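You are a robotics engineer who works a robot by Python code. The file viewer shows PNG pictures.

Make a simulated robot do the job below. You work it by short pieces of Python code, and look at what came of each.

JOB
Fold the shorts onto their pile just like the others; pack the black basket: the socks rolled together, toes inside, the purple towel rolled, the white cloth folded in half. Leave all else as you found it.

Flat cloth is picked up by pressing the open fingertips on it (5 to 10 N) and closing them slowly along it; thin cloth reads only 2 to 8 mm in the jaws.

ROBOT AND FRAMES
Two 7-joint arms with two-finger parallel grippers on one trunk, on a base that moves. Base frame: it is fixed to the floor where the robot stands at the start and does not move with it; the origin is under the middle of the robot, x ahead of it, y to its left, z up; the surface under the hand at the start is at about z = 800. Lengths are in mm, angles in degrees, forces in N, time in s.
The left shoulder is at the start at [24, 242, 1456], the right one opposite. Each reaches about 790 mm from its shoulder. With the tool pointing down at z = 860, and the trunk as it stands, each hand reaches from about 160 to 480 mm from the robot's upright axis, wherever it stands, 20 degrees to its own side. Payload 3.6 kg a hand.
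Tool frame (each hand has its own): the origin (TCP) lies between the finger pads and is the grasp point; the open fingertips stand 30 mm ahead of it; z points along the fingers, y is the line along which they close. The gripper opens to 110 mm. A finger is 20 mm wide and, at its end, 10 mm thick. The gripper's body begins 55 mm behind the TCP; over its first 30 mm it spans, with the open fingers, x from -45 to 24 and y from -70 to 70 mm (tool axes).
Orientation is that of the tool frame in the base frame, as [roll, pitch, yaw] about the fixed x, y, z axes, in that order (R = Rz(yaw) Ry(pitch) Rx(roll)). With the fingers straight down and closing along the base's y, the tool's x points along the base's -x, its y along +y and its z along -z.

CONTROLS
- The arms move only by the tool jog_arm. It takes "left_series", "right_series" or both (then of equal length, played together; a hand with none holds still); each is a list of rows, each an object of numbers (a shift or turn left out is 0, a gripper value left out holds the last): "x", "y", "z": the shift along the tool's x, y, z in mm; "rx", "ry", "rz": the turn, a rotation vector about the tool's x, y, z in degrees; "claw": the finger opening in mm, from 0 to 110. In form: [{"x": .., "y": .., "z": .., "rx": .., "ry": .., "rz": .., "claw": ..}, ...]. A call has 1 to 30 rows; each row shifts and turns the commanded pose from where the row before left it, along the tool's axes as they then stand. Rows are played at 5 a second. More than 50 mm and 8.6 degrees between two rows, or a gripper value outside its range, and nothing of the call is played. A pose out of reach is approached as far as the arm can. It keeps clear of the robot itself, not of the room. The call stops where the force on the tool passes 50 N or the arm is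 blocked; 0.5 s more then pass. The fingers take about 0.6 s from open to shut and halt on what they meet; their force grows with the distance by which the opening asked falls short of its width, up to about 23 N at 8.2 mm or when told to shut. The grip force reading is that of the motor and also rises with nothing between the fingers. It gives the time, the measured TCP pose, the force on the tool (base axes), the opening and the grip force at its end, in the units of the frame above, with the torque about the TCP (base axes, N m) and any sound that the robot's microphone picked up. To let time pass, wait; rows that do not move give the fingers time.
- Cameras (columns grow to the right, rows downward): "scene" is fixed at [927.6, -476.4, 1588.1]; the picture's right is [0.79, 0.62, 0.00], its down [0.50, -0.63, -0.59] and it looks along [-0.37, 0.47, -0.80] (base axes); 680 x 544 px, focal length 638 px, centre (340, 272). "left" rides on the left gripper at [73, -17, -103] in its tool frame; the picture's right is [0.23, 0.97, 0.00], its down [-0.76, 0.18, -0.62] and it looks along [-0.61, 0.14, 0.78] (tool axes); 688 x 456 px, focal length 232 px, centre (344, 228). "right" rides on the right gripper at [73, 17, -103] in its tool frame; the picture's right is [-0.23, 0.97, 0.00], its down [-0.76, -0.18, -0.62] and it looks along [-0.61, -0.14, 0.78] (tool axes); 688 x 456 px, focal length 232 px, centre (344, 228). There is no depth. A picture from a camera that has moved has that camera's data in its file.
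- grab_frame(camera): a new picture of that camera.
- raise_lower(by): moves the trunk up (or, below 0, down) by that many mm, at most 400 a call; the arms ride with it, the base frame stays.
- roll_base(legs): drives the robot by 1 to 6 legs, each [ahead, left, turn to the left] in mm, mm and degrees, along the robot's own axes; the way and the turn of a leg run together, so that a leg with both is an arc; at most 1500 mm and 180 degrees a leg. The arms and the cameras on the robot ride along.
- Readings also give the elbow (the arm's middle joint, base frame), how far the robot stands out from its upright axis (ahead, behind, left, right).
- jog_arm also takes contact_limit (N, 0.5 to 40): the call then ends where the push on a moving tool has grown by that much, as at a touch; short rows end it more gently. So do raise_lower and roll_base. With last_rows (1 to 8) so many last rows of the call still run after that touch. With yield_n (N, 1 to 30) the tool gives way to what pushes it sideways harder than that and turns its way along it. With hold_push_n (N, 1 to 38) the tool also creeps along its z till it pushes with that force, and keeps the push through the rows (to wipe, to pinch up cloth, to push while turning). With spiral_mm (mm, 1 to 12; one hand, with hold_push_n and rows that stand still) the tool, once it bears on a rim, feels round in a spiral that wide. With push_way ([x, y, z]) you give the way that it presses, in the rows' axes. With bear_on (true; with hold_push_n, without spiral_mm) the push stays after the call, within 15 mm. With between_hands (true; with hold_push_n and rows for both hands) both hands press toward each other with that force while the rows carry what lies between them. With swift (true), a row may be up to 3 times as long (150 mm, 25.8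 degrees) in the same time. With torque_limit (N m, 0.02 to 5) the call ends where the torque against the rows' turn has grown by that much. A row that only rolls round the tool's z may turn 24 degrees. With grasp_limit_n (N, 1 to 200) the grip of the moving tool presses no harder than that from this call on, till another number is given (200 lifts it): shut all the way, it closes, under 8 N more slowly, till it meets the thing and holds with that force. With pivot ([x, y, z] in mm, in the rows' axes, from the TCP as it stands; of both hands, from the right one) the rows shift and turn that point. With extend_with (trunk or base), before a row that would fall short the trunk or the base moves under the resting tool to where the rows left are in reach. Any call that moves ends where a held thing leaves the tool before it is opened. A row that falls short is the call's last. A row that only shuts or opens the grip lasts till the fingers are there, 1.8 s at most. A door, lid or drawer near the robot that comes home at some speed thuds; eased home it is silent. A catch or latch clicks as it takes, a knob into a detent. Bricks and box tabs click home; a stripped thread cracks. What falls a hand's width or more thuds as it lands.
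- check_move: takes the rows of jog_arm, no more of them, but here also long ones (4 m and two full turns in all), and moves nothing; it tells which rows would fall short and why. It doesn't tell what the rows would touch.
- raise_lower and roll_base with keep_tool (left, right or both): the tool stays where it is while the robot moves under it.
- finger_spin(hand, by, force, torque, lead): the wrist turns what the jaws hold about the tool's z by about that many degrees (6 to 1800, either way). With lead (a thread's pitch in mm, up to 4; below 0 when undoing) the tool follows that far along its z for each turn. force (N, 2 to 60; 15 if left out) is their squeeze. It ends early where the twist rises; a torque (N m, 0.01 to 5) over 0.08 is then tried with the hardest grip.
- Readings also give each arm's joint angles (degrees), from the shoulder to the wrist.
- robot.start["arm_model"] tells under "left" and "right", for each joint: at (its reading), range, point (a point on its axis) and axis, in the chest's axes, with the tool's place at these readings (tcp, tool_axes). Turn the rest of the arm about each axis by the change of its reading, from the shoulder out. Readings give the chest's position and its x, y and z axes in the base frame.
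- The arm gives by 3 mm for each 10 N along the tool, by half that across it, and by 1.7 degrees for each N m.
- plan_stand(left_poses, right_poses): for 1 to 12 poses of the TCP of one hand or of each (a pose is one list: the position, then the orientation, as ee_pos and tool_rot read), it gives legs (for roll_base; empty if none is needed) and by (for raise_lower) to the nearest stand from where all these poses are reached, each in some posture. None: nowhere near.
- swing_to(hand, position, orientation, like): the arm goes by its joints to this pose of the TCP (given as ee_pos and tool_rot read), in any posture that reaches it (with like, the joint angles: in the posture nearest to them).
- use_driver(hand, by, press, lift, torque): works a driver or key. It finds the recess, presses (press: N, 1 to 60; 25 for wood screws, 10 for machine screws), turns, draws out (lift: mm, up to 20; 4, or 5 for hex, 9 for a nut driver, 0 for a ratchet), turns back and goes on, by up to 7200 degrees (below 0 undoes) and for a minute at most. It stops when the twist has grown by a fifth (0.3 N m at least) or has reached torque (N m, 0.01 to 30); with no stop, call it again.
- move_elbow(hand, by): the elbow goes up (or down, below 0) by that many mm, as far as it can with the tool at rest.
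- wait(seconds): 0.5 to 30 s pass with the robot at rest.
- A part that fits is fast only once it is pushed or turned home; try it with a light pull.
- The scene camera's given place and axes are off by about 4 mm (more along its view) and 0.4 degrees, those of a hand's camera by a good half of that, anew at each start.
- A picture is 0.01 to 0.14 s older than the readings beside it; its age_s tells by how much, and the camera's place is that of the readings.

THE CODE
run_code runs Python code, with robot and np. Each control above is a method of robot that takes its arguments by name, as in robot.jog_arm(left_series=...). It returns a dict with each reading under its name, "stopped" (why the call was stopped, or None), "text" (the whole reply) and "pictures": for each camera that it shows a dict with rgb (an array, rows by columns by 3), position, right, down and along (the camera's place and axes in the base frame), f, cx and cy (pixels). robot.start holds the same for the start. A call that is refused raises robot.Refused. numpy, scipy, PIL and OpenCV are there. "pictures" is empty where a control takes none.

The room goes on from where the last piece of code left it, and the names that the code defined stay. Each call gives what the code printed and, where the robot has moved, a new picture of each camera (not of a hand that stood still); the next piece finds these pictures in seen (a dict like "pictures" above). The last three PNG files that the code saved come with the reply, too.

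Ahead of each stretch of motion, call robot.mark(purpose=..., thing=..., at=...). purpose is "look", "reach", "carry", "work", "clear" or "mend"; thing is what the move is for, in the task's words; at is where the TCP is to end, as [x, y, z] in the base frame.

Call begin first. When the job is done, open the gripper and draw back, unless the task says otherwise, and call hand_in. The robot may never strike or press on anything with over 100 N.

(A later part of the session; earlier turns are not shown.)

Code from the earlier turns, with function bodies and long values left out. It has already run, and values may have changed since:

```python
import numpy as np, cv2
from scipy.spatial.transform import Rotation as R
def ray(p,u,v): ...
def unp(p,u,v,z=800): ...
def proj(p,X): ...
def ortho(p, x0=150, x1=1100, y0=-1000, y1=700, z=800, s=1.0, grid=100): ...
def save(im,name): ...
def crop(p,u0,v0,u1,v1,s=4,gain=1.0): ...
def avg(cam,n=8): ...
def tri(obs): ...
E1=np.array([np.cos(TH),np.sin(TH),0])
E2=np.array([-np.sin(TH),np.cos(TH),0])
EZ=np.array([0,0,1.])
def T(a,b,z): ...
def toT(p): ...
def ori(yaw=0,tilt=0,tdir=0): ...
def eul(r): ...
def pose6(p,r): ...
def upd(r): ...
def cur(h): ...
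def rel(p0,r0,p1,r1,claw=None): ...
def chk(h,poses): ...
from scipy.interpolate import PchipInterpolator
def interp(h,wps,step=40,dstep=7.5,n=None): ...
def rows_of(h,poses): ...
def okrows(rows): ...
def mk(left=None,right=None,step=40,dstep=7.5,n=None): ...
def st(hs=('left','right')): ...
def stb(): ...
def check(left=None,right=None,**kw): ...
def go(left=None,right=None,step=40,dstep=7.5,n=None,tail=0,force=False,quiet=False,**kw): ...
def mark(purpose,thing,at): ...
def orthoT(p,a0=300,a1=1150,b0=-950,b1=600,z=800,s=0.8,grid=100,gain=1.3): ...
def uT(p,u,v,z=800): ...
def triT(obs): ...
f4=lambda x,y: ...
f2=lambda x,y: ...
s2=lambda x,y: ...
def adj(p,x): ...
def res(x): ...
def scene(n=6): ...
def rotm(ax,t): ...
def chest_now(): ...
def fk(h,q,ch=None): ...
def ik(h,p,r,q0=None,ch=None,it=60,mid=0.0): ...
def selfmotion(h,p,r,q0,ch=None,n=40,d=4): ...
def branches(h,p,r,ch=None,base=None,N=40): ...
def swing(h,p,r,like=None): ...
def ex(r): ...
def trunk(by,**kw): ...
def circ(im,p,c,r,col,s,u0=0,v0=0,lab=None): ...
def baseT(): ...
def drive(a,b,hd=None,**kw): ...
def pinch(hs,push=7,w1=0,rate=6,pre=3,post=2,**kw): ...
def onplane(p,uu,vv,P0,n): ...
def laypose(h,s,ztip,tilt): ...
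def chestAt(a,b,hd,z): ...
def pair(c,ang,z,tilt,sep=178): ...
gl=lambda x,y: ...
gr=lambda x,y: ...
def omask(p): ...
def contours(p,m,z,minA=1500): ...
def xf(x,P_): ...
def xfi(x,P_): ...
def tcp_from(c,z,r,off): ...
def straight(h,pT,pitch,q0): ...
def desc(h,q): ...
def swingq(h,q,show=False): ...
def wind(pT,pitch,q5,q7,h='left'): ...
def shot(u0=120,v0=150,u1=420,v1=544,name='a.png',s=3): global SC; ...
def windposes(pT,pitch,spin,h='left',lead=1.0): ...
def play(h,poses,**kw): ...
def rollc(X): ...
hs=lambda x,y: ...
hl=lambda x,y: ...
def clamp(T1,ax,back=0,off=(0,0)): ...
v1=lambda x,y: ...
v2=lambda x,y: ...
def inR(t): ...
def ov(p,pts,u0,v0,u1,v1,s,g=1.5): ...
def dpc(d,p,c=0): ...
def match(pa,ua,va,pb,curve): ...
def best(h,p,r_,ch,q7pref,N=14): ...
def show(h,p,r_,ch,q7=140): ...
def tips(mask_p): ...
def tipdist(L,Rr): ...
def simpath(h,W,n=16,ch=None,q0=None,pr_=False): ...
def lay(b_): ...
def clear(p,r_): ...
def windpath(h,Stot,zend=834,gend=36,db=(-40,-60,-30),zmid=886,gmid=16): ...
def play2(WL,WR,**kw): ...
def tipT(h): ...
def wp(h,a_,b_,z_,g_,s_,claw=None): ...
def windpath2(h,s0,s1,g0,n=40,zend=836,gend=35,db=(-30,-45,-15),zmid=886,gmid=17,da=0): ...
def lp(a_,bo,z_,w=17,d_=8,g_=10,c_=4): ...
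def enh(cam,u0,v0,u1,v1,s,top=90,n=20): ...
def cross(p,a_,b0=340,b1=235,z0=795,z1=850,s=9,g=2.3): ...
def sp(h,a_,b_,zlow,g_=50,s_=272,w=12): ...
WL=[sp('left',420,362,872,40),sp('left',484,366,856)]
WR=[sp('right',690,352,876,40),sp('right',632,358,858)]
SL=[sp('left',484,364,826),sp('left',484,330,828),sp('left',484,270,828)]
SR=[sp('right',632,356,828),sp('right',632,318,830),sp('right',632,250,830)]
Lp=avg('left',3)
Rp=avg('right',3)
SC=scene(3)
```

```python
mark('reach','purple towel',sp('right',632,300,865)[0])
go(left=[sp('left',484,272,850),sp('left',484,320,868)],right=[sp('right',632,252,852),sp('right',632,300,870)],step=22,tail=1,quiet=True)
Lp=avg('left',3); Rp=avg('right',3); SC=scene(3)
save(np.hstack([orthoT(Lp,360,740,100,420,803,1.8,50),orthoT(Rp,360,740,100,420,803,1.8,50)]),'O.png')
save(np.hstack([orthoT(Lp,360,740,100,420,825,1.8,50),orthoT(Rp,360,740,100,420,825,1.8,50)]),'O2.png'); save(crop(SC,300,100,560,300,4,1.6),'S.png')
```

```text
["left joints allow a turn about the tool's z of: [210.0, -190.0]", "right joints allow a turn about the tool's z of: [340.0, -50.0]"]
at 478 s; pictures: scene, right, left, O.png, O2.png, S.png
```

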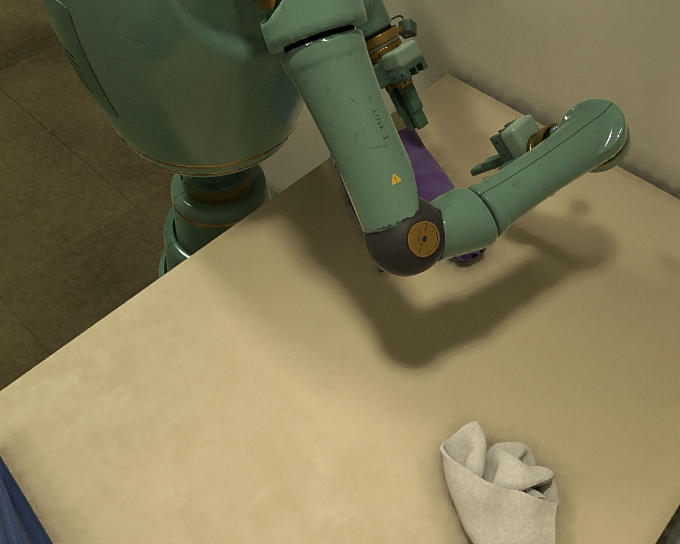

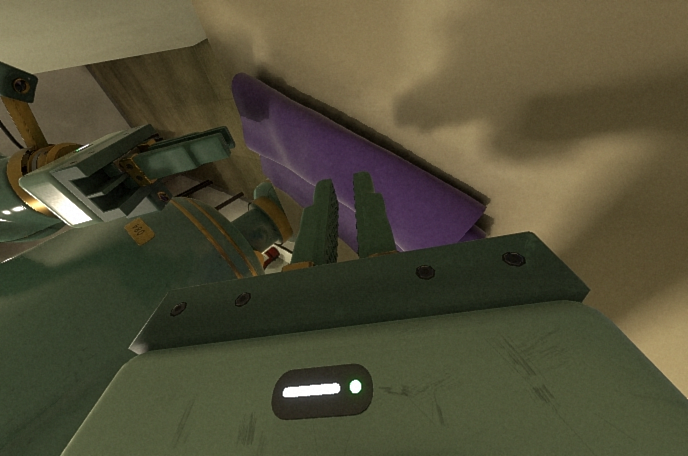

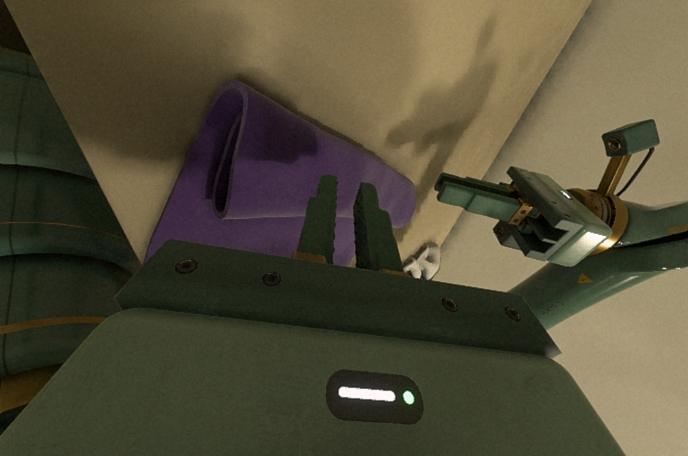

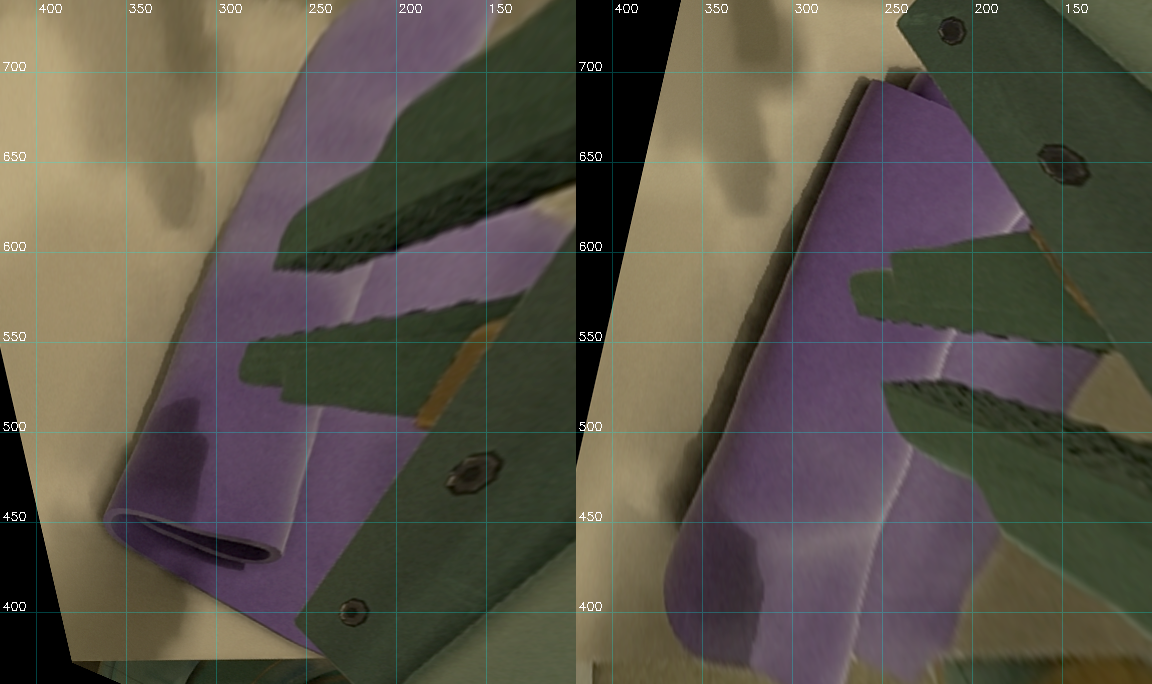

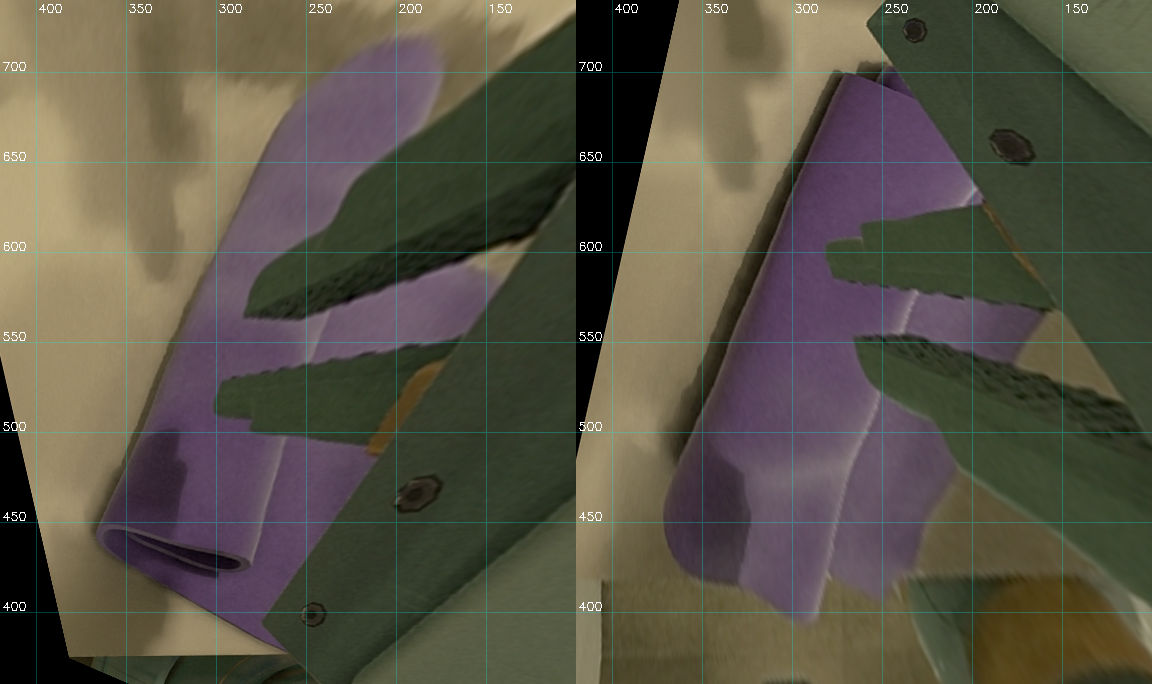

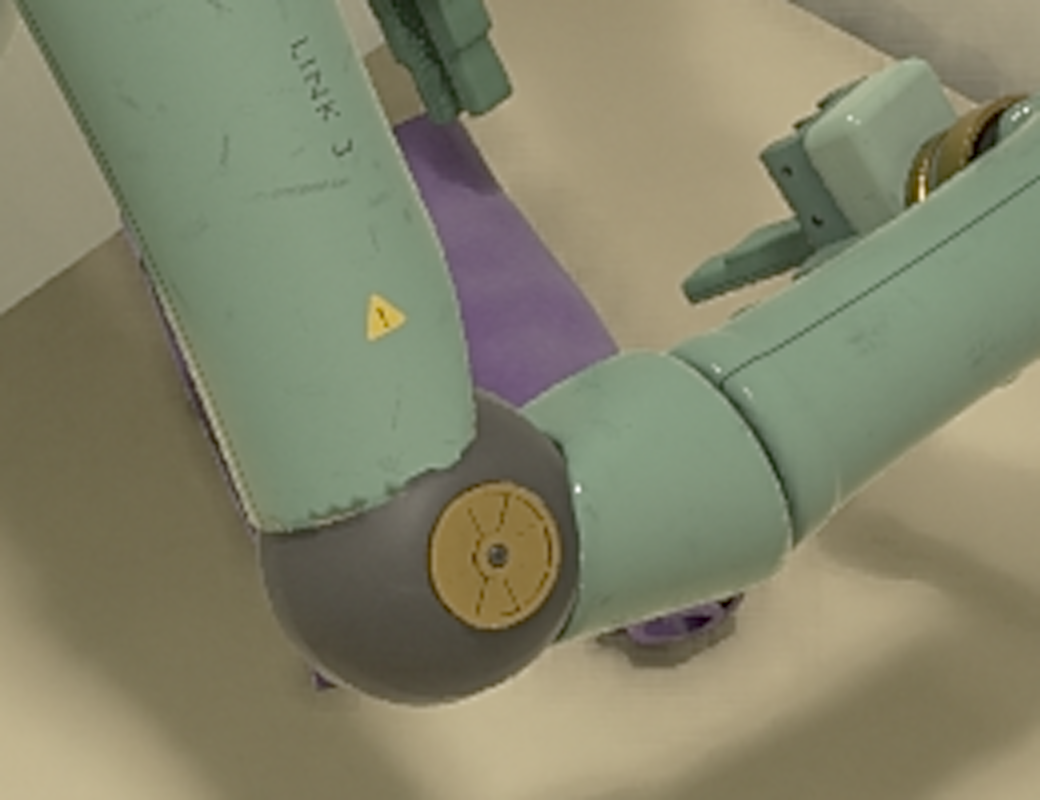

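```python
AX=dict(o=np.array([432.,322.]),az=-20.)
def wq(h,s_,l_,z_,g_,sp_,claw=None,ax=None):
    ax=ax or AX; az=np.radians(ax['az']); e1=np.array([np.cos(az),np.sin(az)]); e2=np.array([-np.sin(az),np.cos(az)])
    xy=ax['o']+s_*e1+l_*e2; sg=1 if h=='left' else -1
    r_=dpc(ax['az']+(0 if h=='left' else 180),-g_,0)*R.from_euler('z',sg*sp_,degrees=True)
    return (T(xy[0],xy[1],z_)-r_.apply([0,0,24]),r_,claw)
WL=[wq('left',-15,0,886,30,240,30)]; WR=[wq('right',290,0,890,30,240,30)]
print(check(left=WL,right=WR))
mark('mend','purple towel',WR[0][0])
go(left=WL,right=WR,quiet=True)
rl_=[{'rz':-24.0,'claw':float(c)} for c in np.linspace(37,100,10)]; rr_=[{'rz':24.0,'claw':float(c)} for c in np.linspace(37,100,10)]
t=robot.check_move(left_series=rl_,right_series=rr_)['text']; print(t); assert 'every row' in t
r=upd(robot.jog_arm(left_series=rl_,right_series=rr_)); ex(r); st(['left','right'])
Lp=avg('left',4); Rp=avg('right',4); SC=scene(3)
save(np.hstack([orthoT(Lp,330,740,60,420,818,1.7,50),orthoT(Rp,330,740,60,420,820,1.7,50)]),'O.png')
save(crop(Lp,200,20,520,260,3,2.0),'L.png'); save(crop(Rp,200,20,520,260,3,2.0),'R.png')
```

```text
every row is in reach
["left joints allow a turn about the tool's z of: [270.0, -260.0]", "right joints allow a turn about the tool's z of: [320.0, -80.0]"]
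every row is in reach
left T [398.3 335.  896.9] z [ 0.81 -0.3  -0.5 ] y [-0.35 -0.94 -0.  ] w 100.4 g 0.0 F [-0.1 -0.3  0.1] q [38, 27, -78, 106, 81, -39, 151] elb [ -44.  373. 1026.]
right T [723.9 216.5 902.4] z [-0.81  0.29 -0.5 ] y [ 0.34  0.94 -0.01] w 100.3 g 0.0 F [-0.9  0.3  1. ] q [-25, 64, 6, 85, 158, -96, 95] elb [ 752.  -61. 1135.]
at 482 s; pictures: scene, right, left, O.png, L.png, R.png
```

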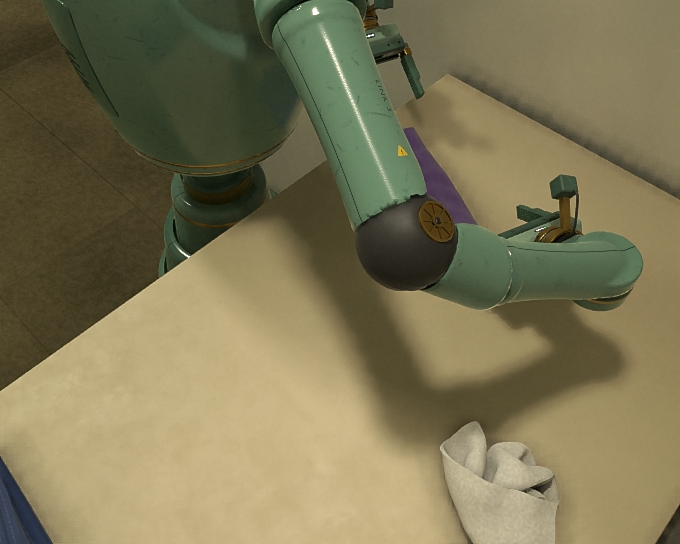

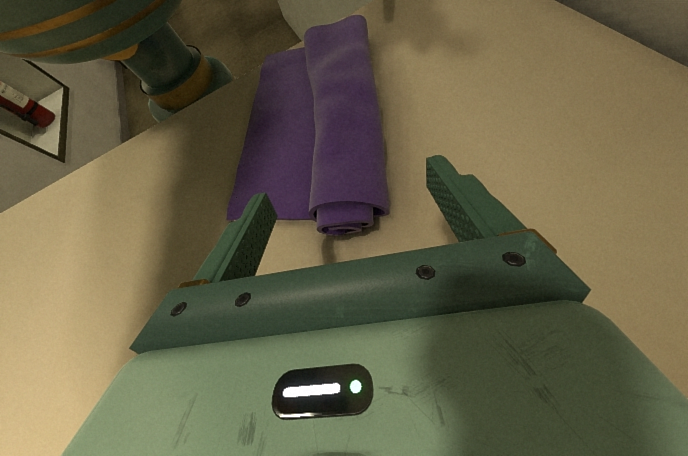

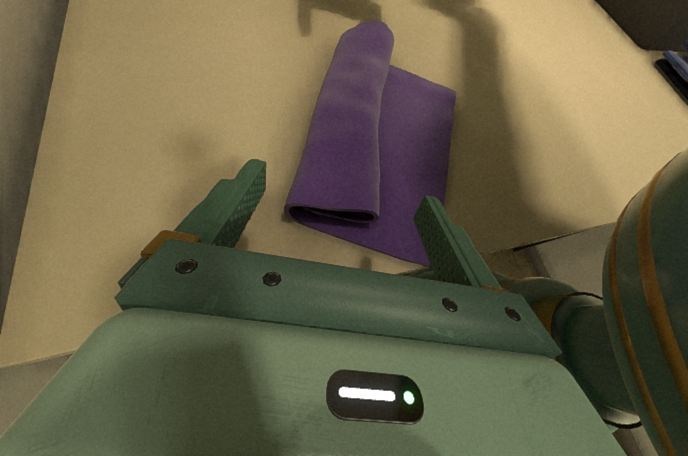

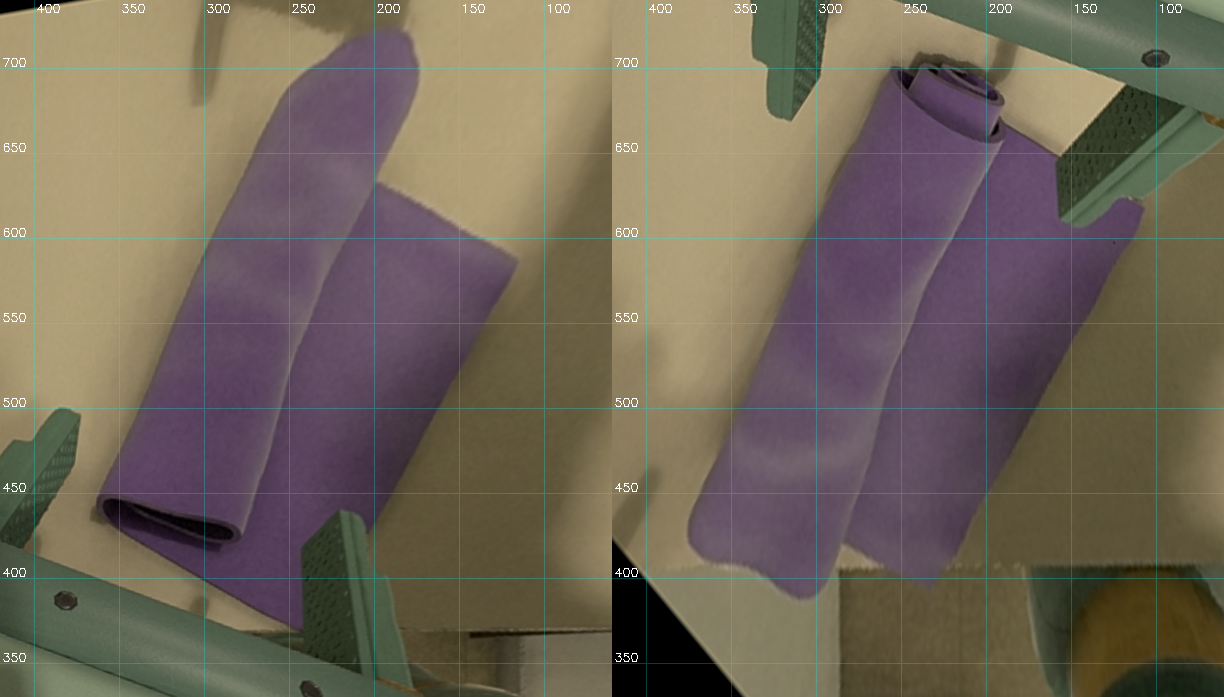

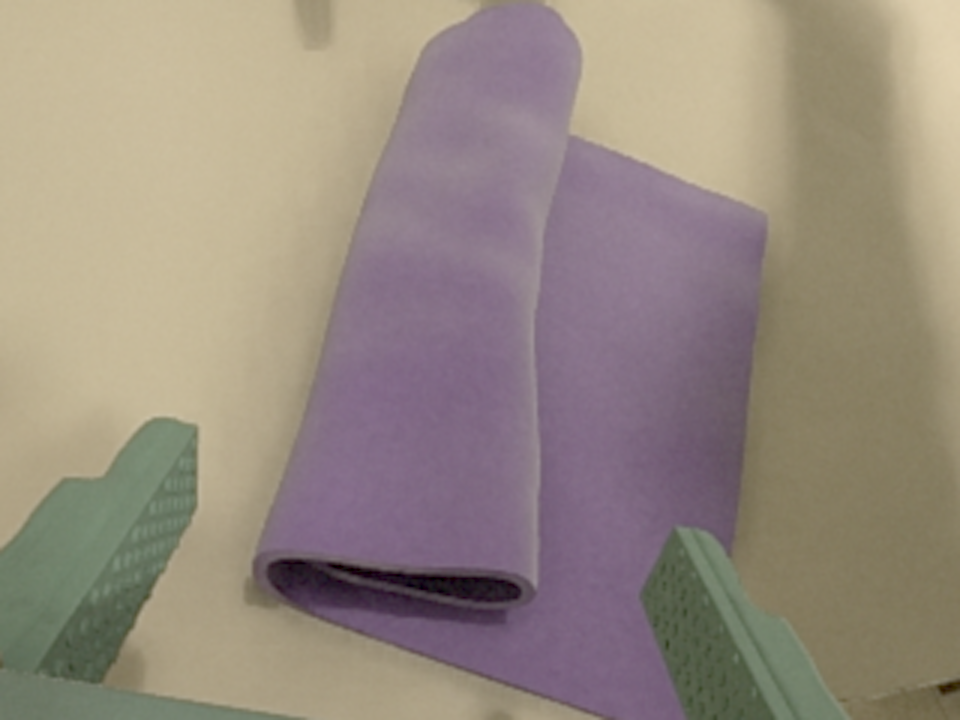

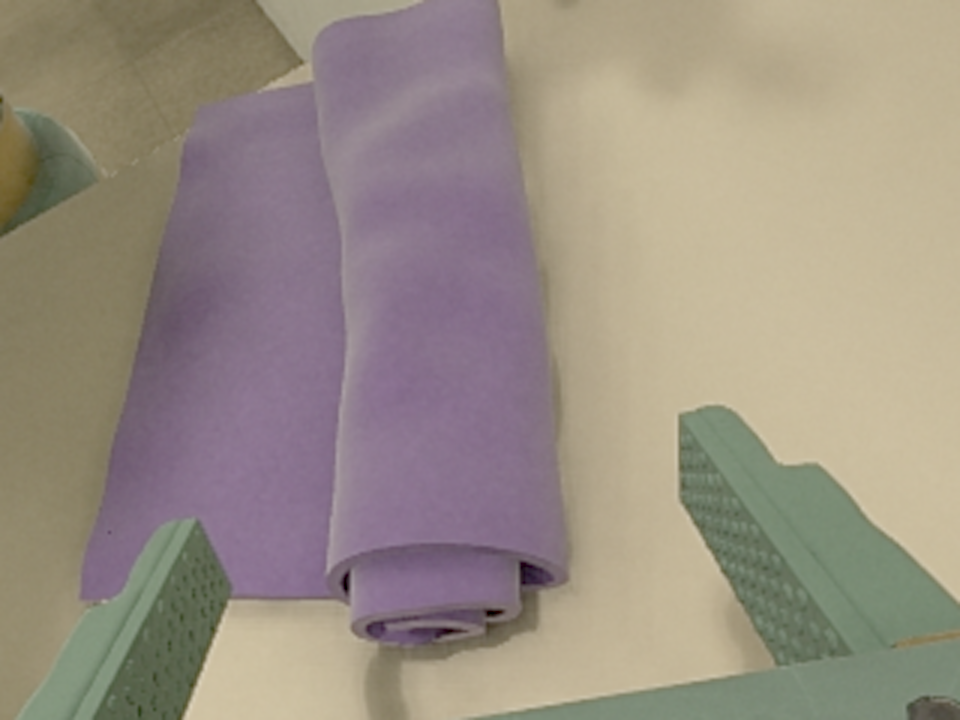

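```python
AX=dict(o=np.array([432.,322.]),az=-21.)
zl,zr=816,820
mark('reach','purple towel',wq('right',234,-2,zr,30,0)[0])
go(left=[wq('left',30,0,856,28,0,102),wq('left',54,0,zl+9,27,0,102)],right=[wq('right',256,-2,862,30,0,96),wq('right',235,-2,zr+9,30,0,96)],step=22,quiet=True)
go(left=[wq('left',54,0,zl,27,0,102)],right=[wq('right',235,-2,zr,30,0,96)],n=2,contact_limit=5)
mark('work','purple towel',wq('right',234,-2,zr,30,0)[0])
fs=np.linspace(0,1,12)[1:]
WL=[wq('left',54,4*f,zl,27,0,max(0,102*(1-f))) for f in fs]; WR=[wq('right',235,-2+4*f,zr,30,0,max(0,96*(1-f))) for f in fs]
r=upd(robot.jog_arm(left_series=rows_of('left',WL)+[{'x':0}]*2,right_series=rows_of('right',WR)+[{'x':0}]*2)); ex(r); st(['left','right'])
Lp=avg('left',3); Rp=avg('right',3)
save(crop(Lp,200,0,560,280,2.8,2.0),'L.png'); save(crop(Rp,120,0,480,280,2.8,2.0),'R.png')
```

```text
["left joints allow a turn about the tool's z of: [300.0, -40.0]", "right joints allow a turn about the tool's z of: [100.0, -310.0]"]
["left joints allow a turn about the tool's z of: [300.0, -100.0]", "right joints allow a turn about the tool's z of: [100.0, -310.0]"]
left T [463.6 310.8 826.4] z [ 0.83 -0.32 -0.46] y [-0.36 -0.93  0.  ] w 100.4 g 0.0 F [ 0.4 -0.2  0.6] q [33, 12, -79, 83, 91, -32, 128] elb [ 29. 340. 994.]
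right T [670.5 227.9 831.6] z [-0.81  0.31 -0.5 ] y [ 0.36  0.93 -0.  ] w 97.3 g 0.2 F [-1.2  0.2  0.8] q [-17, 53, -3, 83, 145, -89, 92] elb [ 719.  -55. 1079.]
left T [464.7 314.5 829.1] z [ 0.84 -0.32 -0.44] y [-0.36 -0.93 -0.  ] w 20.2 g 17.0 F [ 2.7 -0.1  7.8] q [33, 12, -78, 83, 93, -32, 126] elb [ 29. 340. 994.]
right T [671.8 232.4 832.6] z [-0.81  0.32 -0.5 ] y [0.36 0.93 0.01] w 21.1 g 16.1 F [-1.9 -0.3  2.3] q [-16, 53, -3, 83, 145, -90, 92] elb [ 719.  -52. 1077.]
at 494 s; pictures: scene, right, left, L.png, R.png
```

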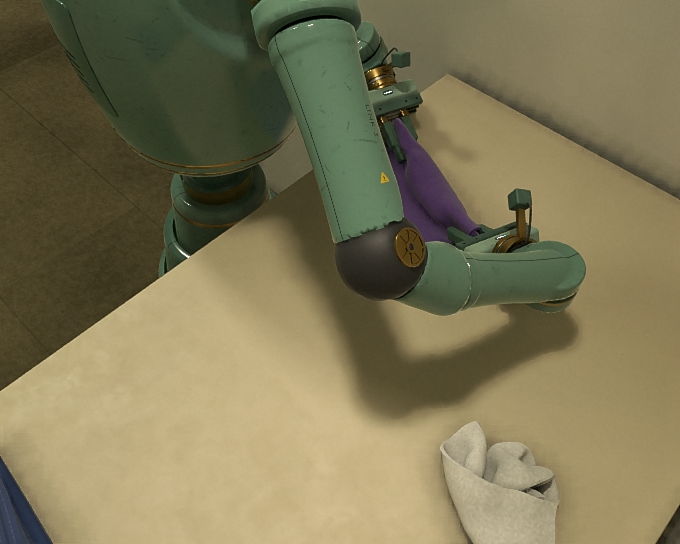

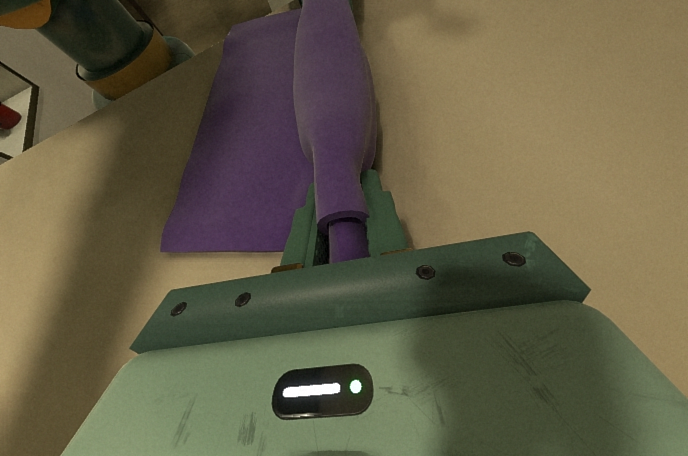

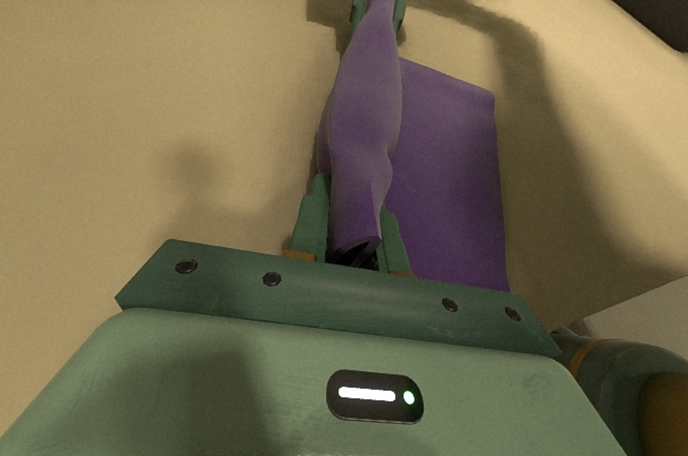

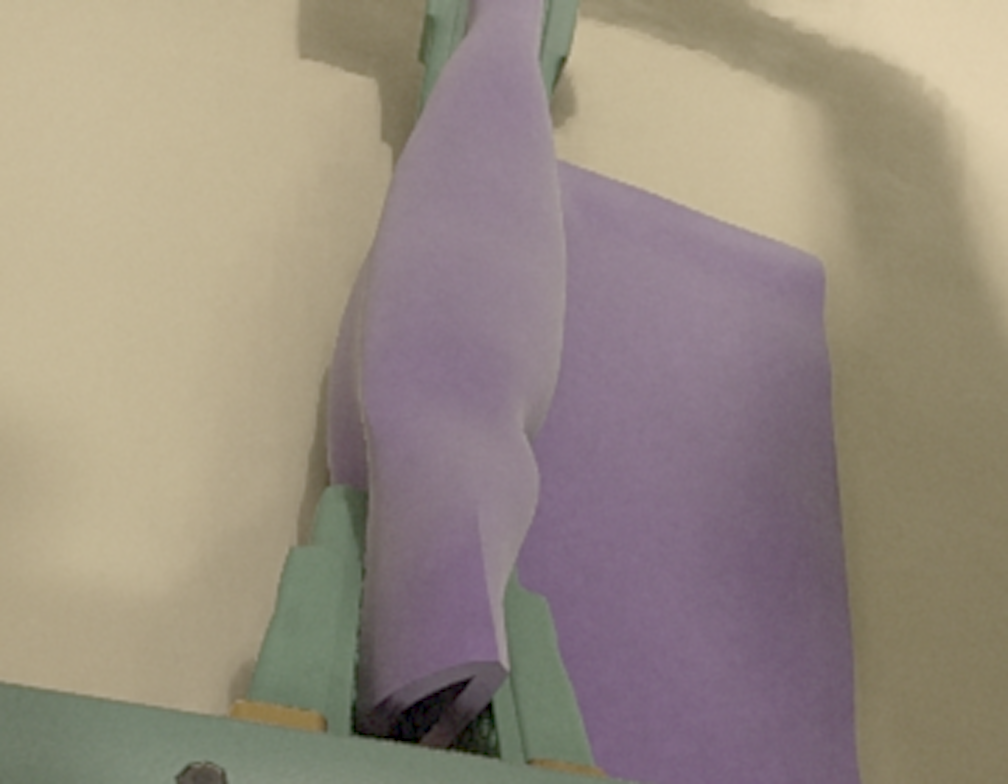

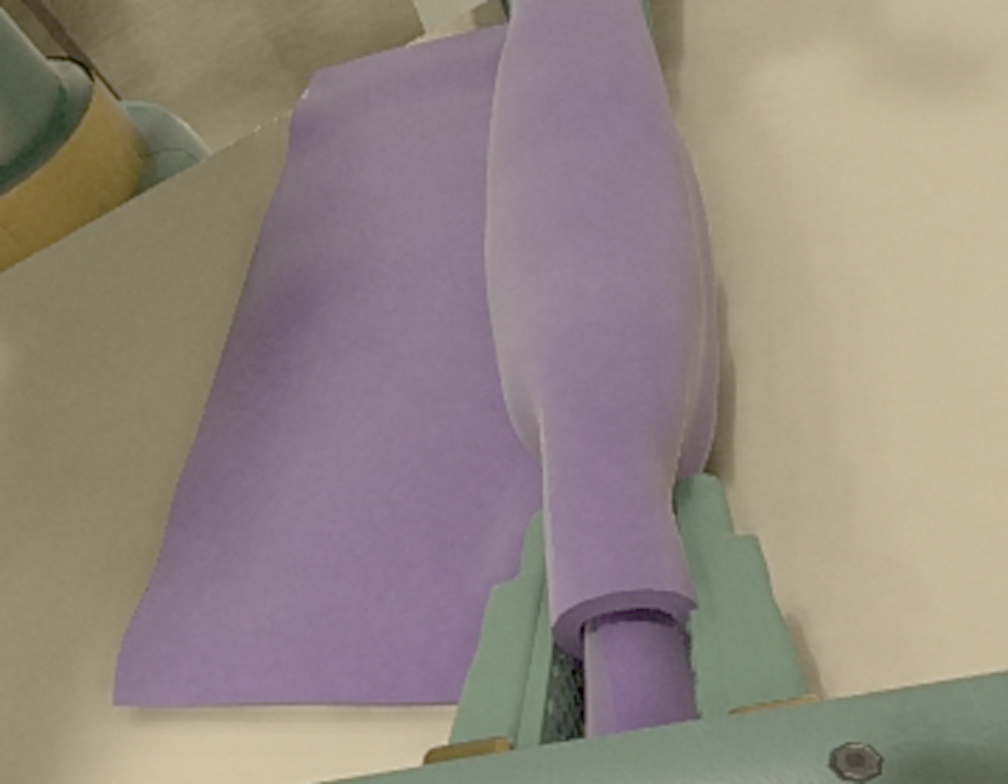

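```python
def wind3(h,s_,l0,z0,g0,S1,n,l1,z1,g1,ds=0,S0=0):
    fz=PchipInterpolator([0,.12,.3,1],[z0,z0+38,z1,z1]); fg=PchipInterpolator([0,.3,1],[g0,g1,g1])
    return [wq(h,s_+ds*f,l0+(l1-l0)*min(1,f/.35),float(fz(f)),float(fg(f)),S0+(S1-S0)*f) for f in np.linspace(0,1,n+1)[1:]]
for g_ in (18,21,24):
    WL=wind3('left',54,4,zl+2,27,185,28,-22,886,g_,ds=14); WR=wind3('right',235,2,zr,30,210,28,-22,890,g_,ds=16)
    t=robot.check_move(left_series=rows_of('left',WL),right_series=rows_of('right',WR))['text']
    print(g_,okrows(rows_of('right',WR)),round(min(clear(p_,r_) for p_,r_,_ in WL)),round(min(clear(p_,r_) for p_,r_,_ in WR)),t[:150])
    if 'every row' in t: break
assert 'every row' in t
mark('work','purple towel',WR[-1][0])
play2(WL,WR)
Lp=avg('left',3); Rp=avg('right',3); SC=scene(3)
save(crop(Lp,150,0,550,280,2.5,2.2),'L.png'); save(crop(Rp,150,0,550,280,2.5,2.2),'R.png'); save(crop(SC,340,90,560,290,4,1.6),'S.png')
```

```text
18 True 818 823 every row is in reach
left T [468.1 283.6 891.6] z [ 0.89 -0.34 -0.31] y [0.38 0.92 0.08] w 15.8 g 19.2 F [ 6.6 -2.9  0.4] q [32, 15, -79, 95, 88, -28, -52] elb [ 13. 339. 993.]
right T [676.8 204.6 896.4] z [-0.89  0.34 -0.31] y [-0.17 -0.87 -0.46] w 16.1 g 19.6 F [-7.5  2.2  0.7] q [-17, 33, 28, 86, 158, -135, -83] elb [ 647.  -61. 1018.]
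at 500 s; pictures: scene, right, left, L.png, R.png, S.png
```

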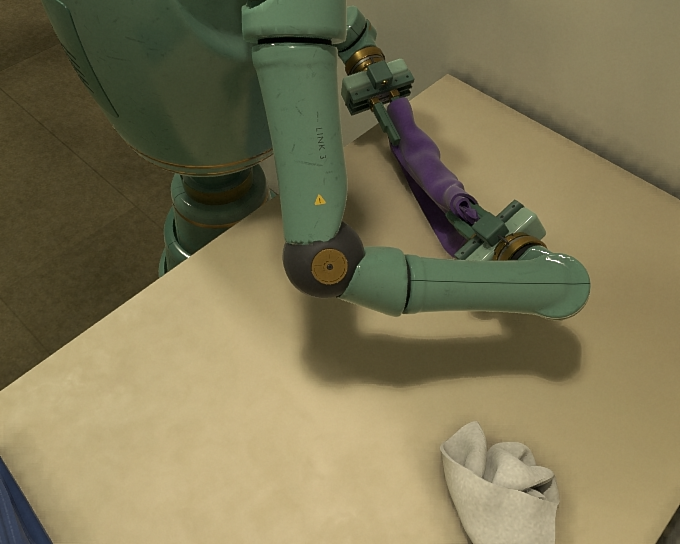

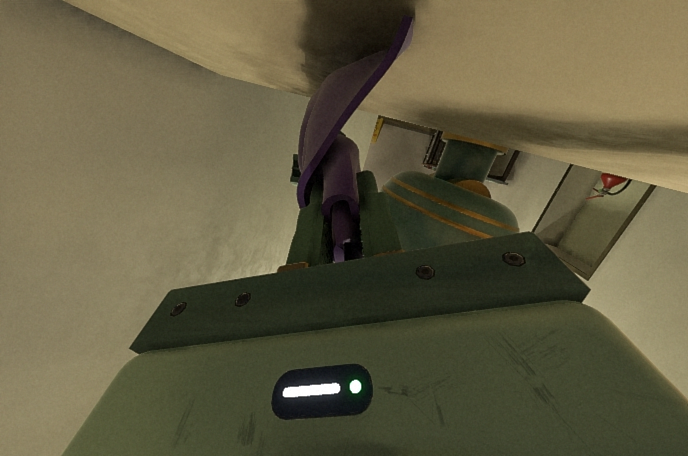

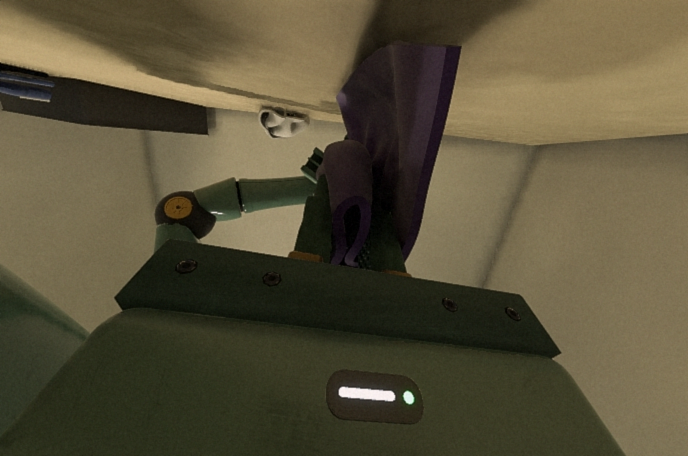

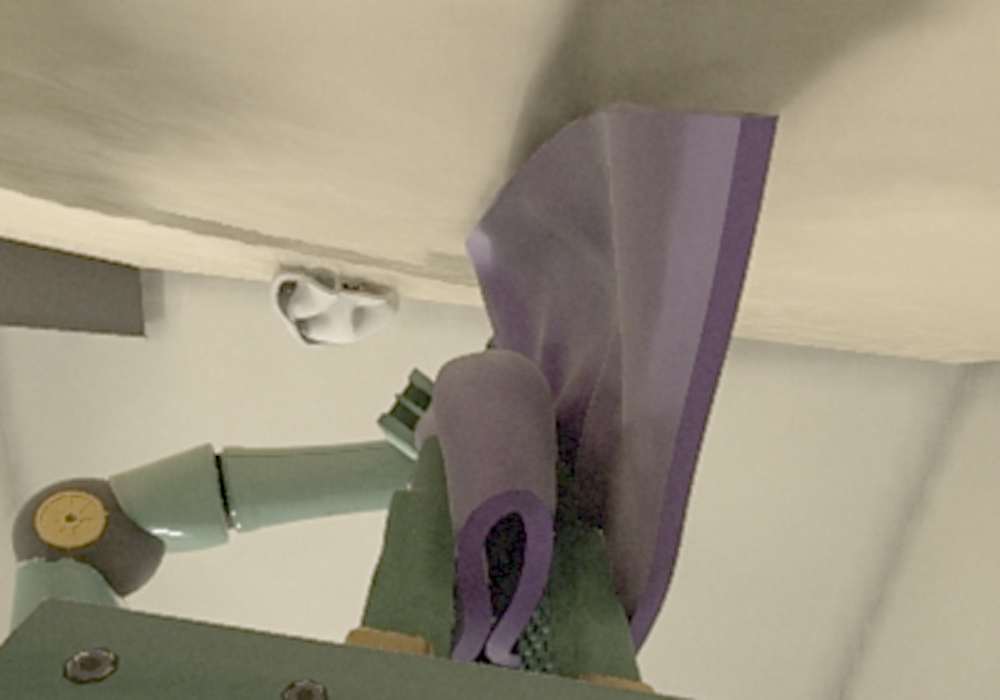

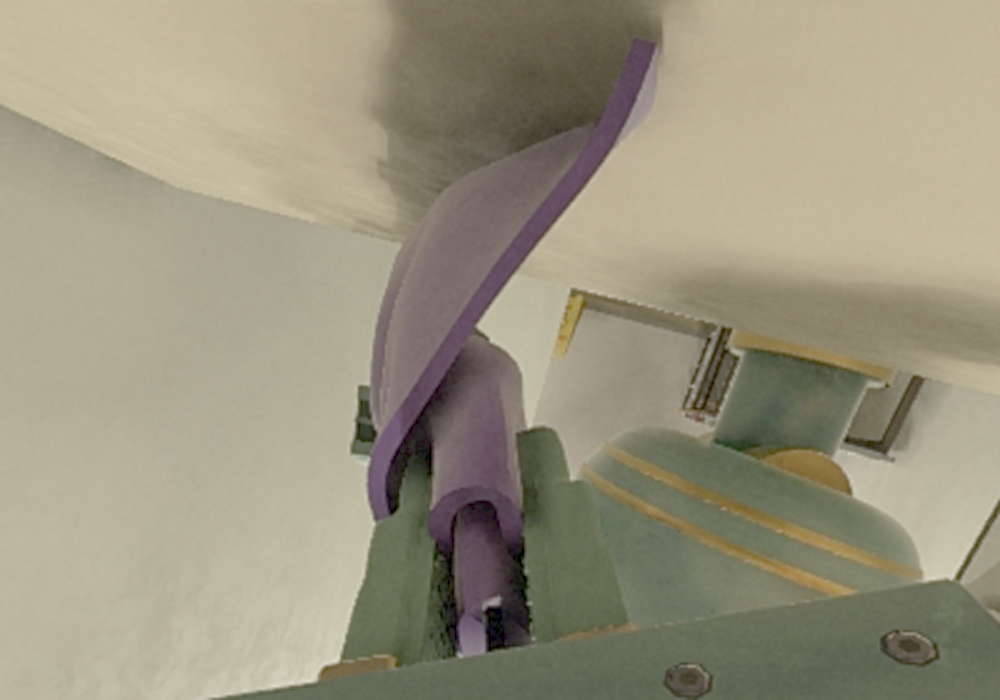

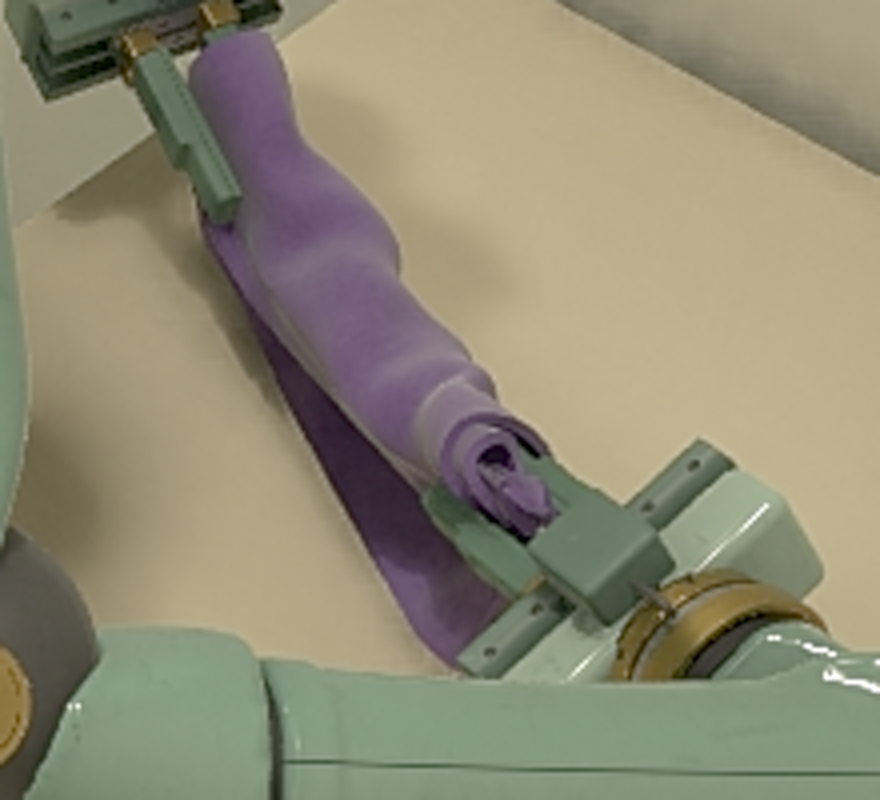

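```python
def down3(h,s0,s1,z0,z1,g0,g1,S0,S1,l0,l1,n=14):
    return [wq(h,s0+(s1-s0)*min(1,2*f),l0+(l1-l0)*f,z0+(z1-z0)*f,g0+(g1-g0)*min(1,1.25*f),S0+(S1-S0)*f) for f in np.linspace(0,1,n+1)[1:]]
WL=down3('left',68,74,886,834,18,31,185,258,-22,45); WR=down3('right',251,249,890,838,18,32,210,270,-22,45)
print([round(clear(p_,r_)) for p_,r_,_ in WL],[round(clear(p_,r_)) for p_,r_,_ in WR])
play2(WL,WR)
Lp=avg('left',3); Rp=avg('right',3); SC=scene(3)
save(crop(Lp,150,0,550,280,2.5,2.2),'L.png'); save(crop(Rp,150,0,550,280,2.5,2.2),'R.png'); save(crop(SC,340,90,560,290,4,1.6),'S.png')
```

```text
[824, 821, 820, 819, 820, 820, 822, 824, 827, 825, 823, 819, 815, 812] [828, 830, 831, 833, 836, 837, 835, 832, 831, 829, 828, 826, 823, 821]
left T [496.8 345.2 845.5] z [ 0.8  -0.31 -0.51] y [0.54 0.01 0.84] w 15.7 g 18.4 F [ 3.4 -2.   0.1] q [43, 7, -83, 78, 92, -34, -122] elb [  67.  374. 1020.]
right T [700.3 267.9 851.7] z [-0.79  0.31 -0.53] y [ 0.5  -0.19 -0.85] w 16.0 g 18.6 F [-4.6  1.7  1.4] q [0, 26, 28, 79, 134, -140, -142] elb [638.  16. 990.]
at 503 s; pictures: scene, right, left, L.png, R.png, S.png
```

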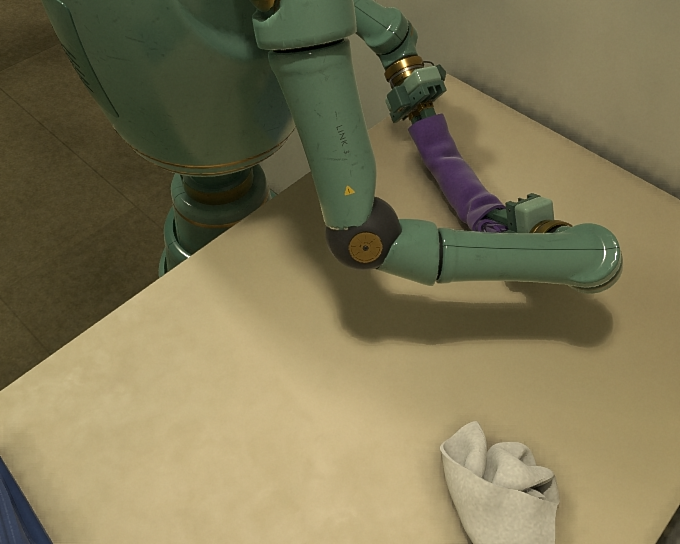

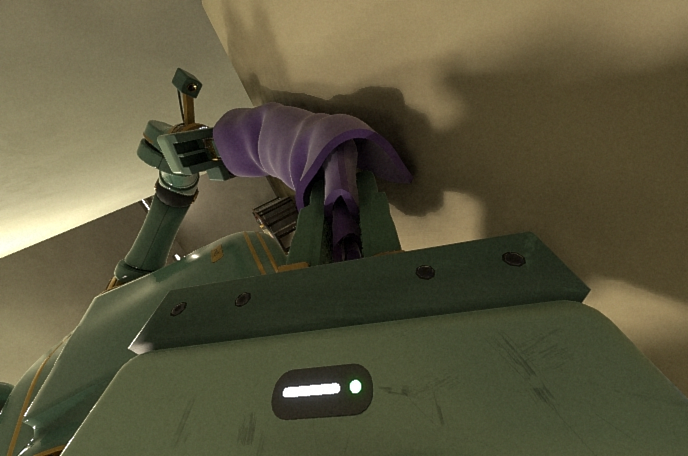

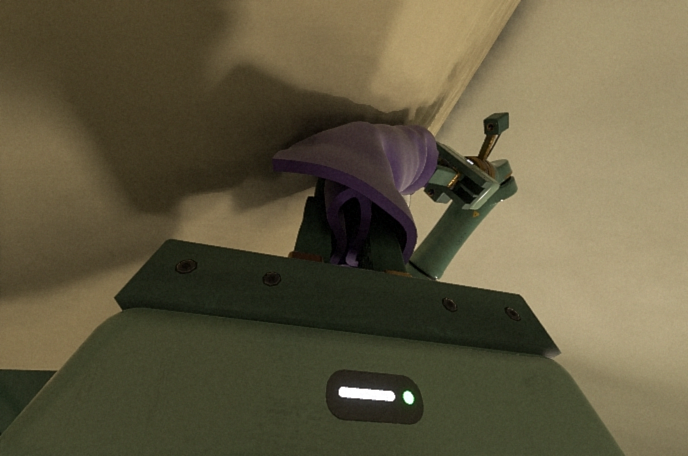

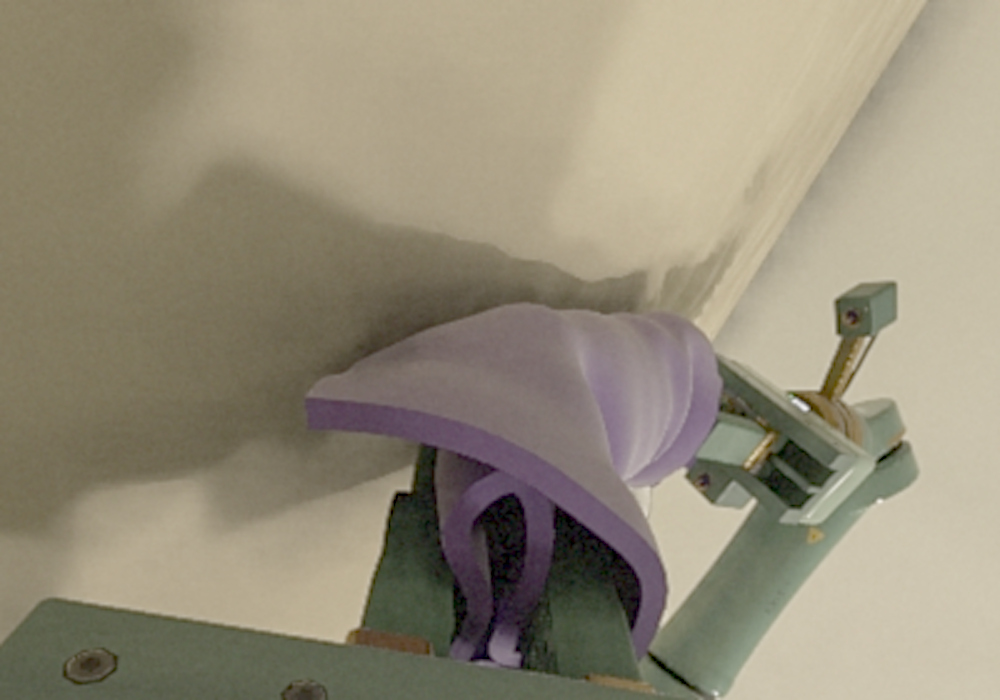

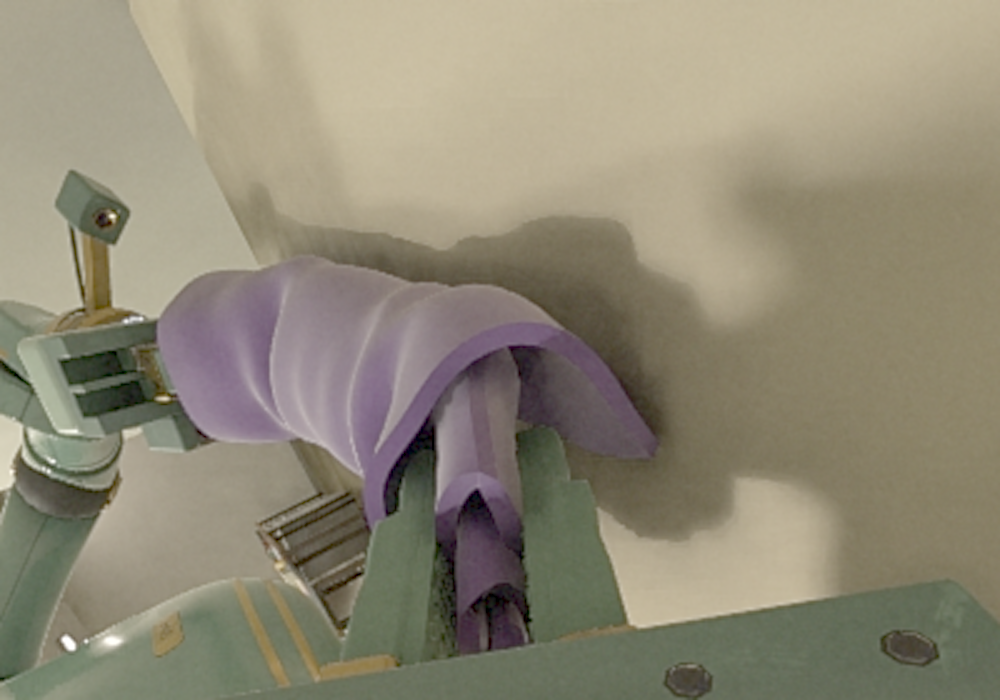

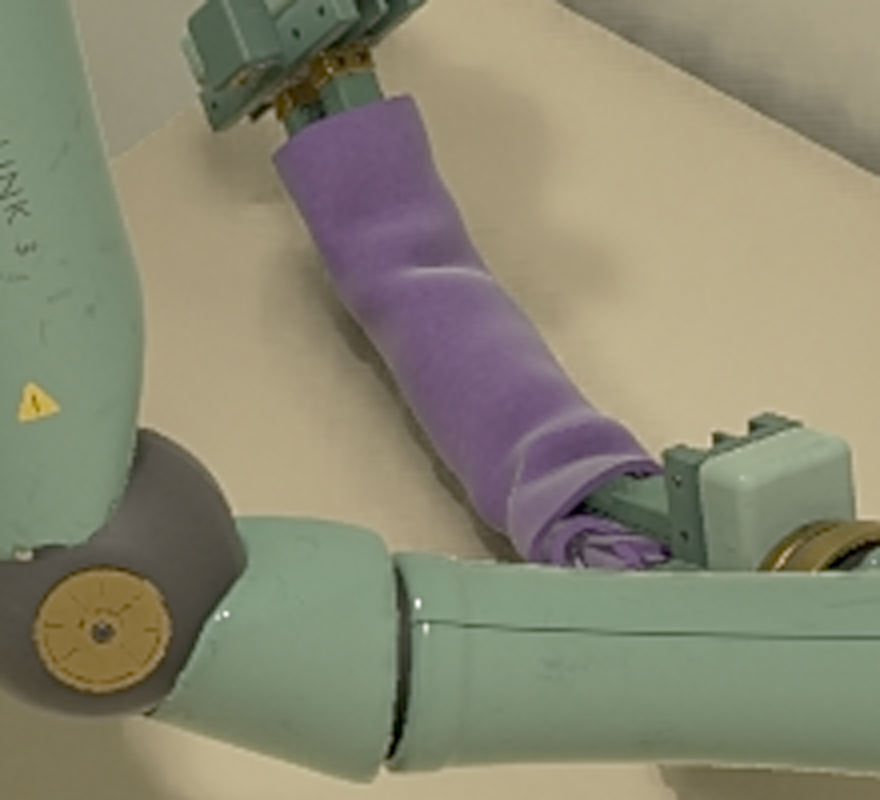

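```python
mark('clear','purple towel',wq('right',335,55,880,32,270)[0])
WL=[wq('left',76,46,834,31,258,25)]; WR=[wq('right',248,46,838,32,270,25)]
r=upd(robot.jog_arm(left_series=rows_of('left',WL)+[{'x':0}]*2,right_series=rows_of('right',WR)+[{'x':0}]*2)); ex(r)
WL=[wq('left',45,52,839,31,258),wq('left',5,58,846,31,258),wq('left',-30,58,875,31,258)]; WR=[wq('right',275,52,843,32,270),wq('right',312,58,852,32,270),wq('right',340,58,882,32,270)]
go(left=WL,right=WR,step=11,tail=1)
Lp=avg('left',3); Rp=avg('right',3); SC=scene(3)
save(crop(Lp,200,0,520,260,3,2.2),'L.png'); save(crop(Rp,200,0,520,260,3,2.2),'R.png'); save(crop(SC,340,90,560,290,4,1.6),'S.png')
```

```text
["left joints allow a turn about the tool's z of: [50.0, -350.0]", "right joints allow a turn about the tool's z of: [350.0, -40.0]"]
left T [405.4 394.1 887.7] z [ 0.8  -0.31 -0.52] y [0.55 0.01 0.84] w 24.7 g 0.0 F [ 0.  -0.1  0.5] q [46, 25, -79, 95, 99, -40, -120] elb [ -25.  401. 1045.]
right T [789.3 247.8 895.4] z [-0.79  0.3  -0.53] y [ 0.5  -0.19 -0.85] w 25.6 g 1.4 F [-0.8  0.   0.4] q [4, 43, 23, 64, 149, -144, -143] elb [ 711.   19. 1044.]
at 507 s; pictures: scene, right, left, L.png, R.png, S.png
```

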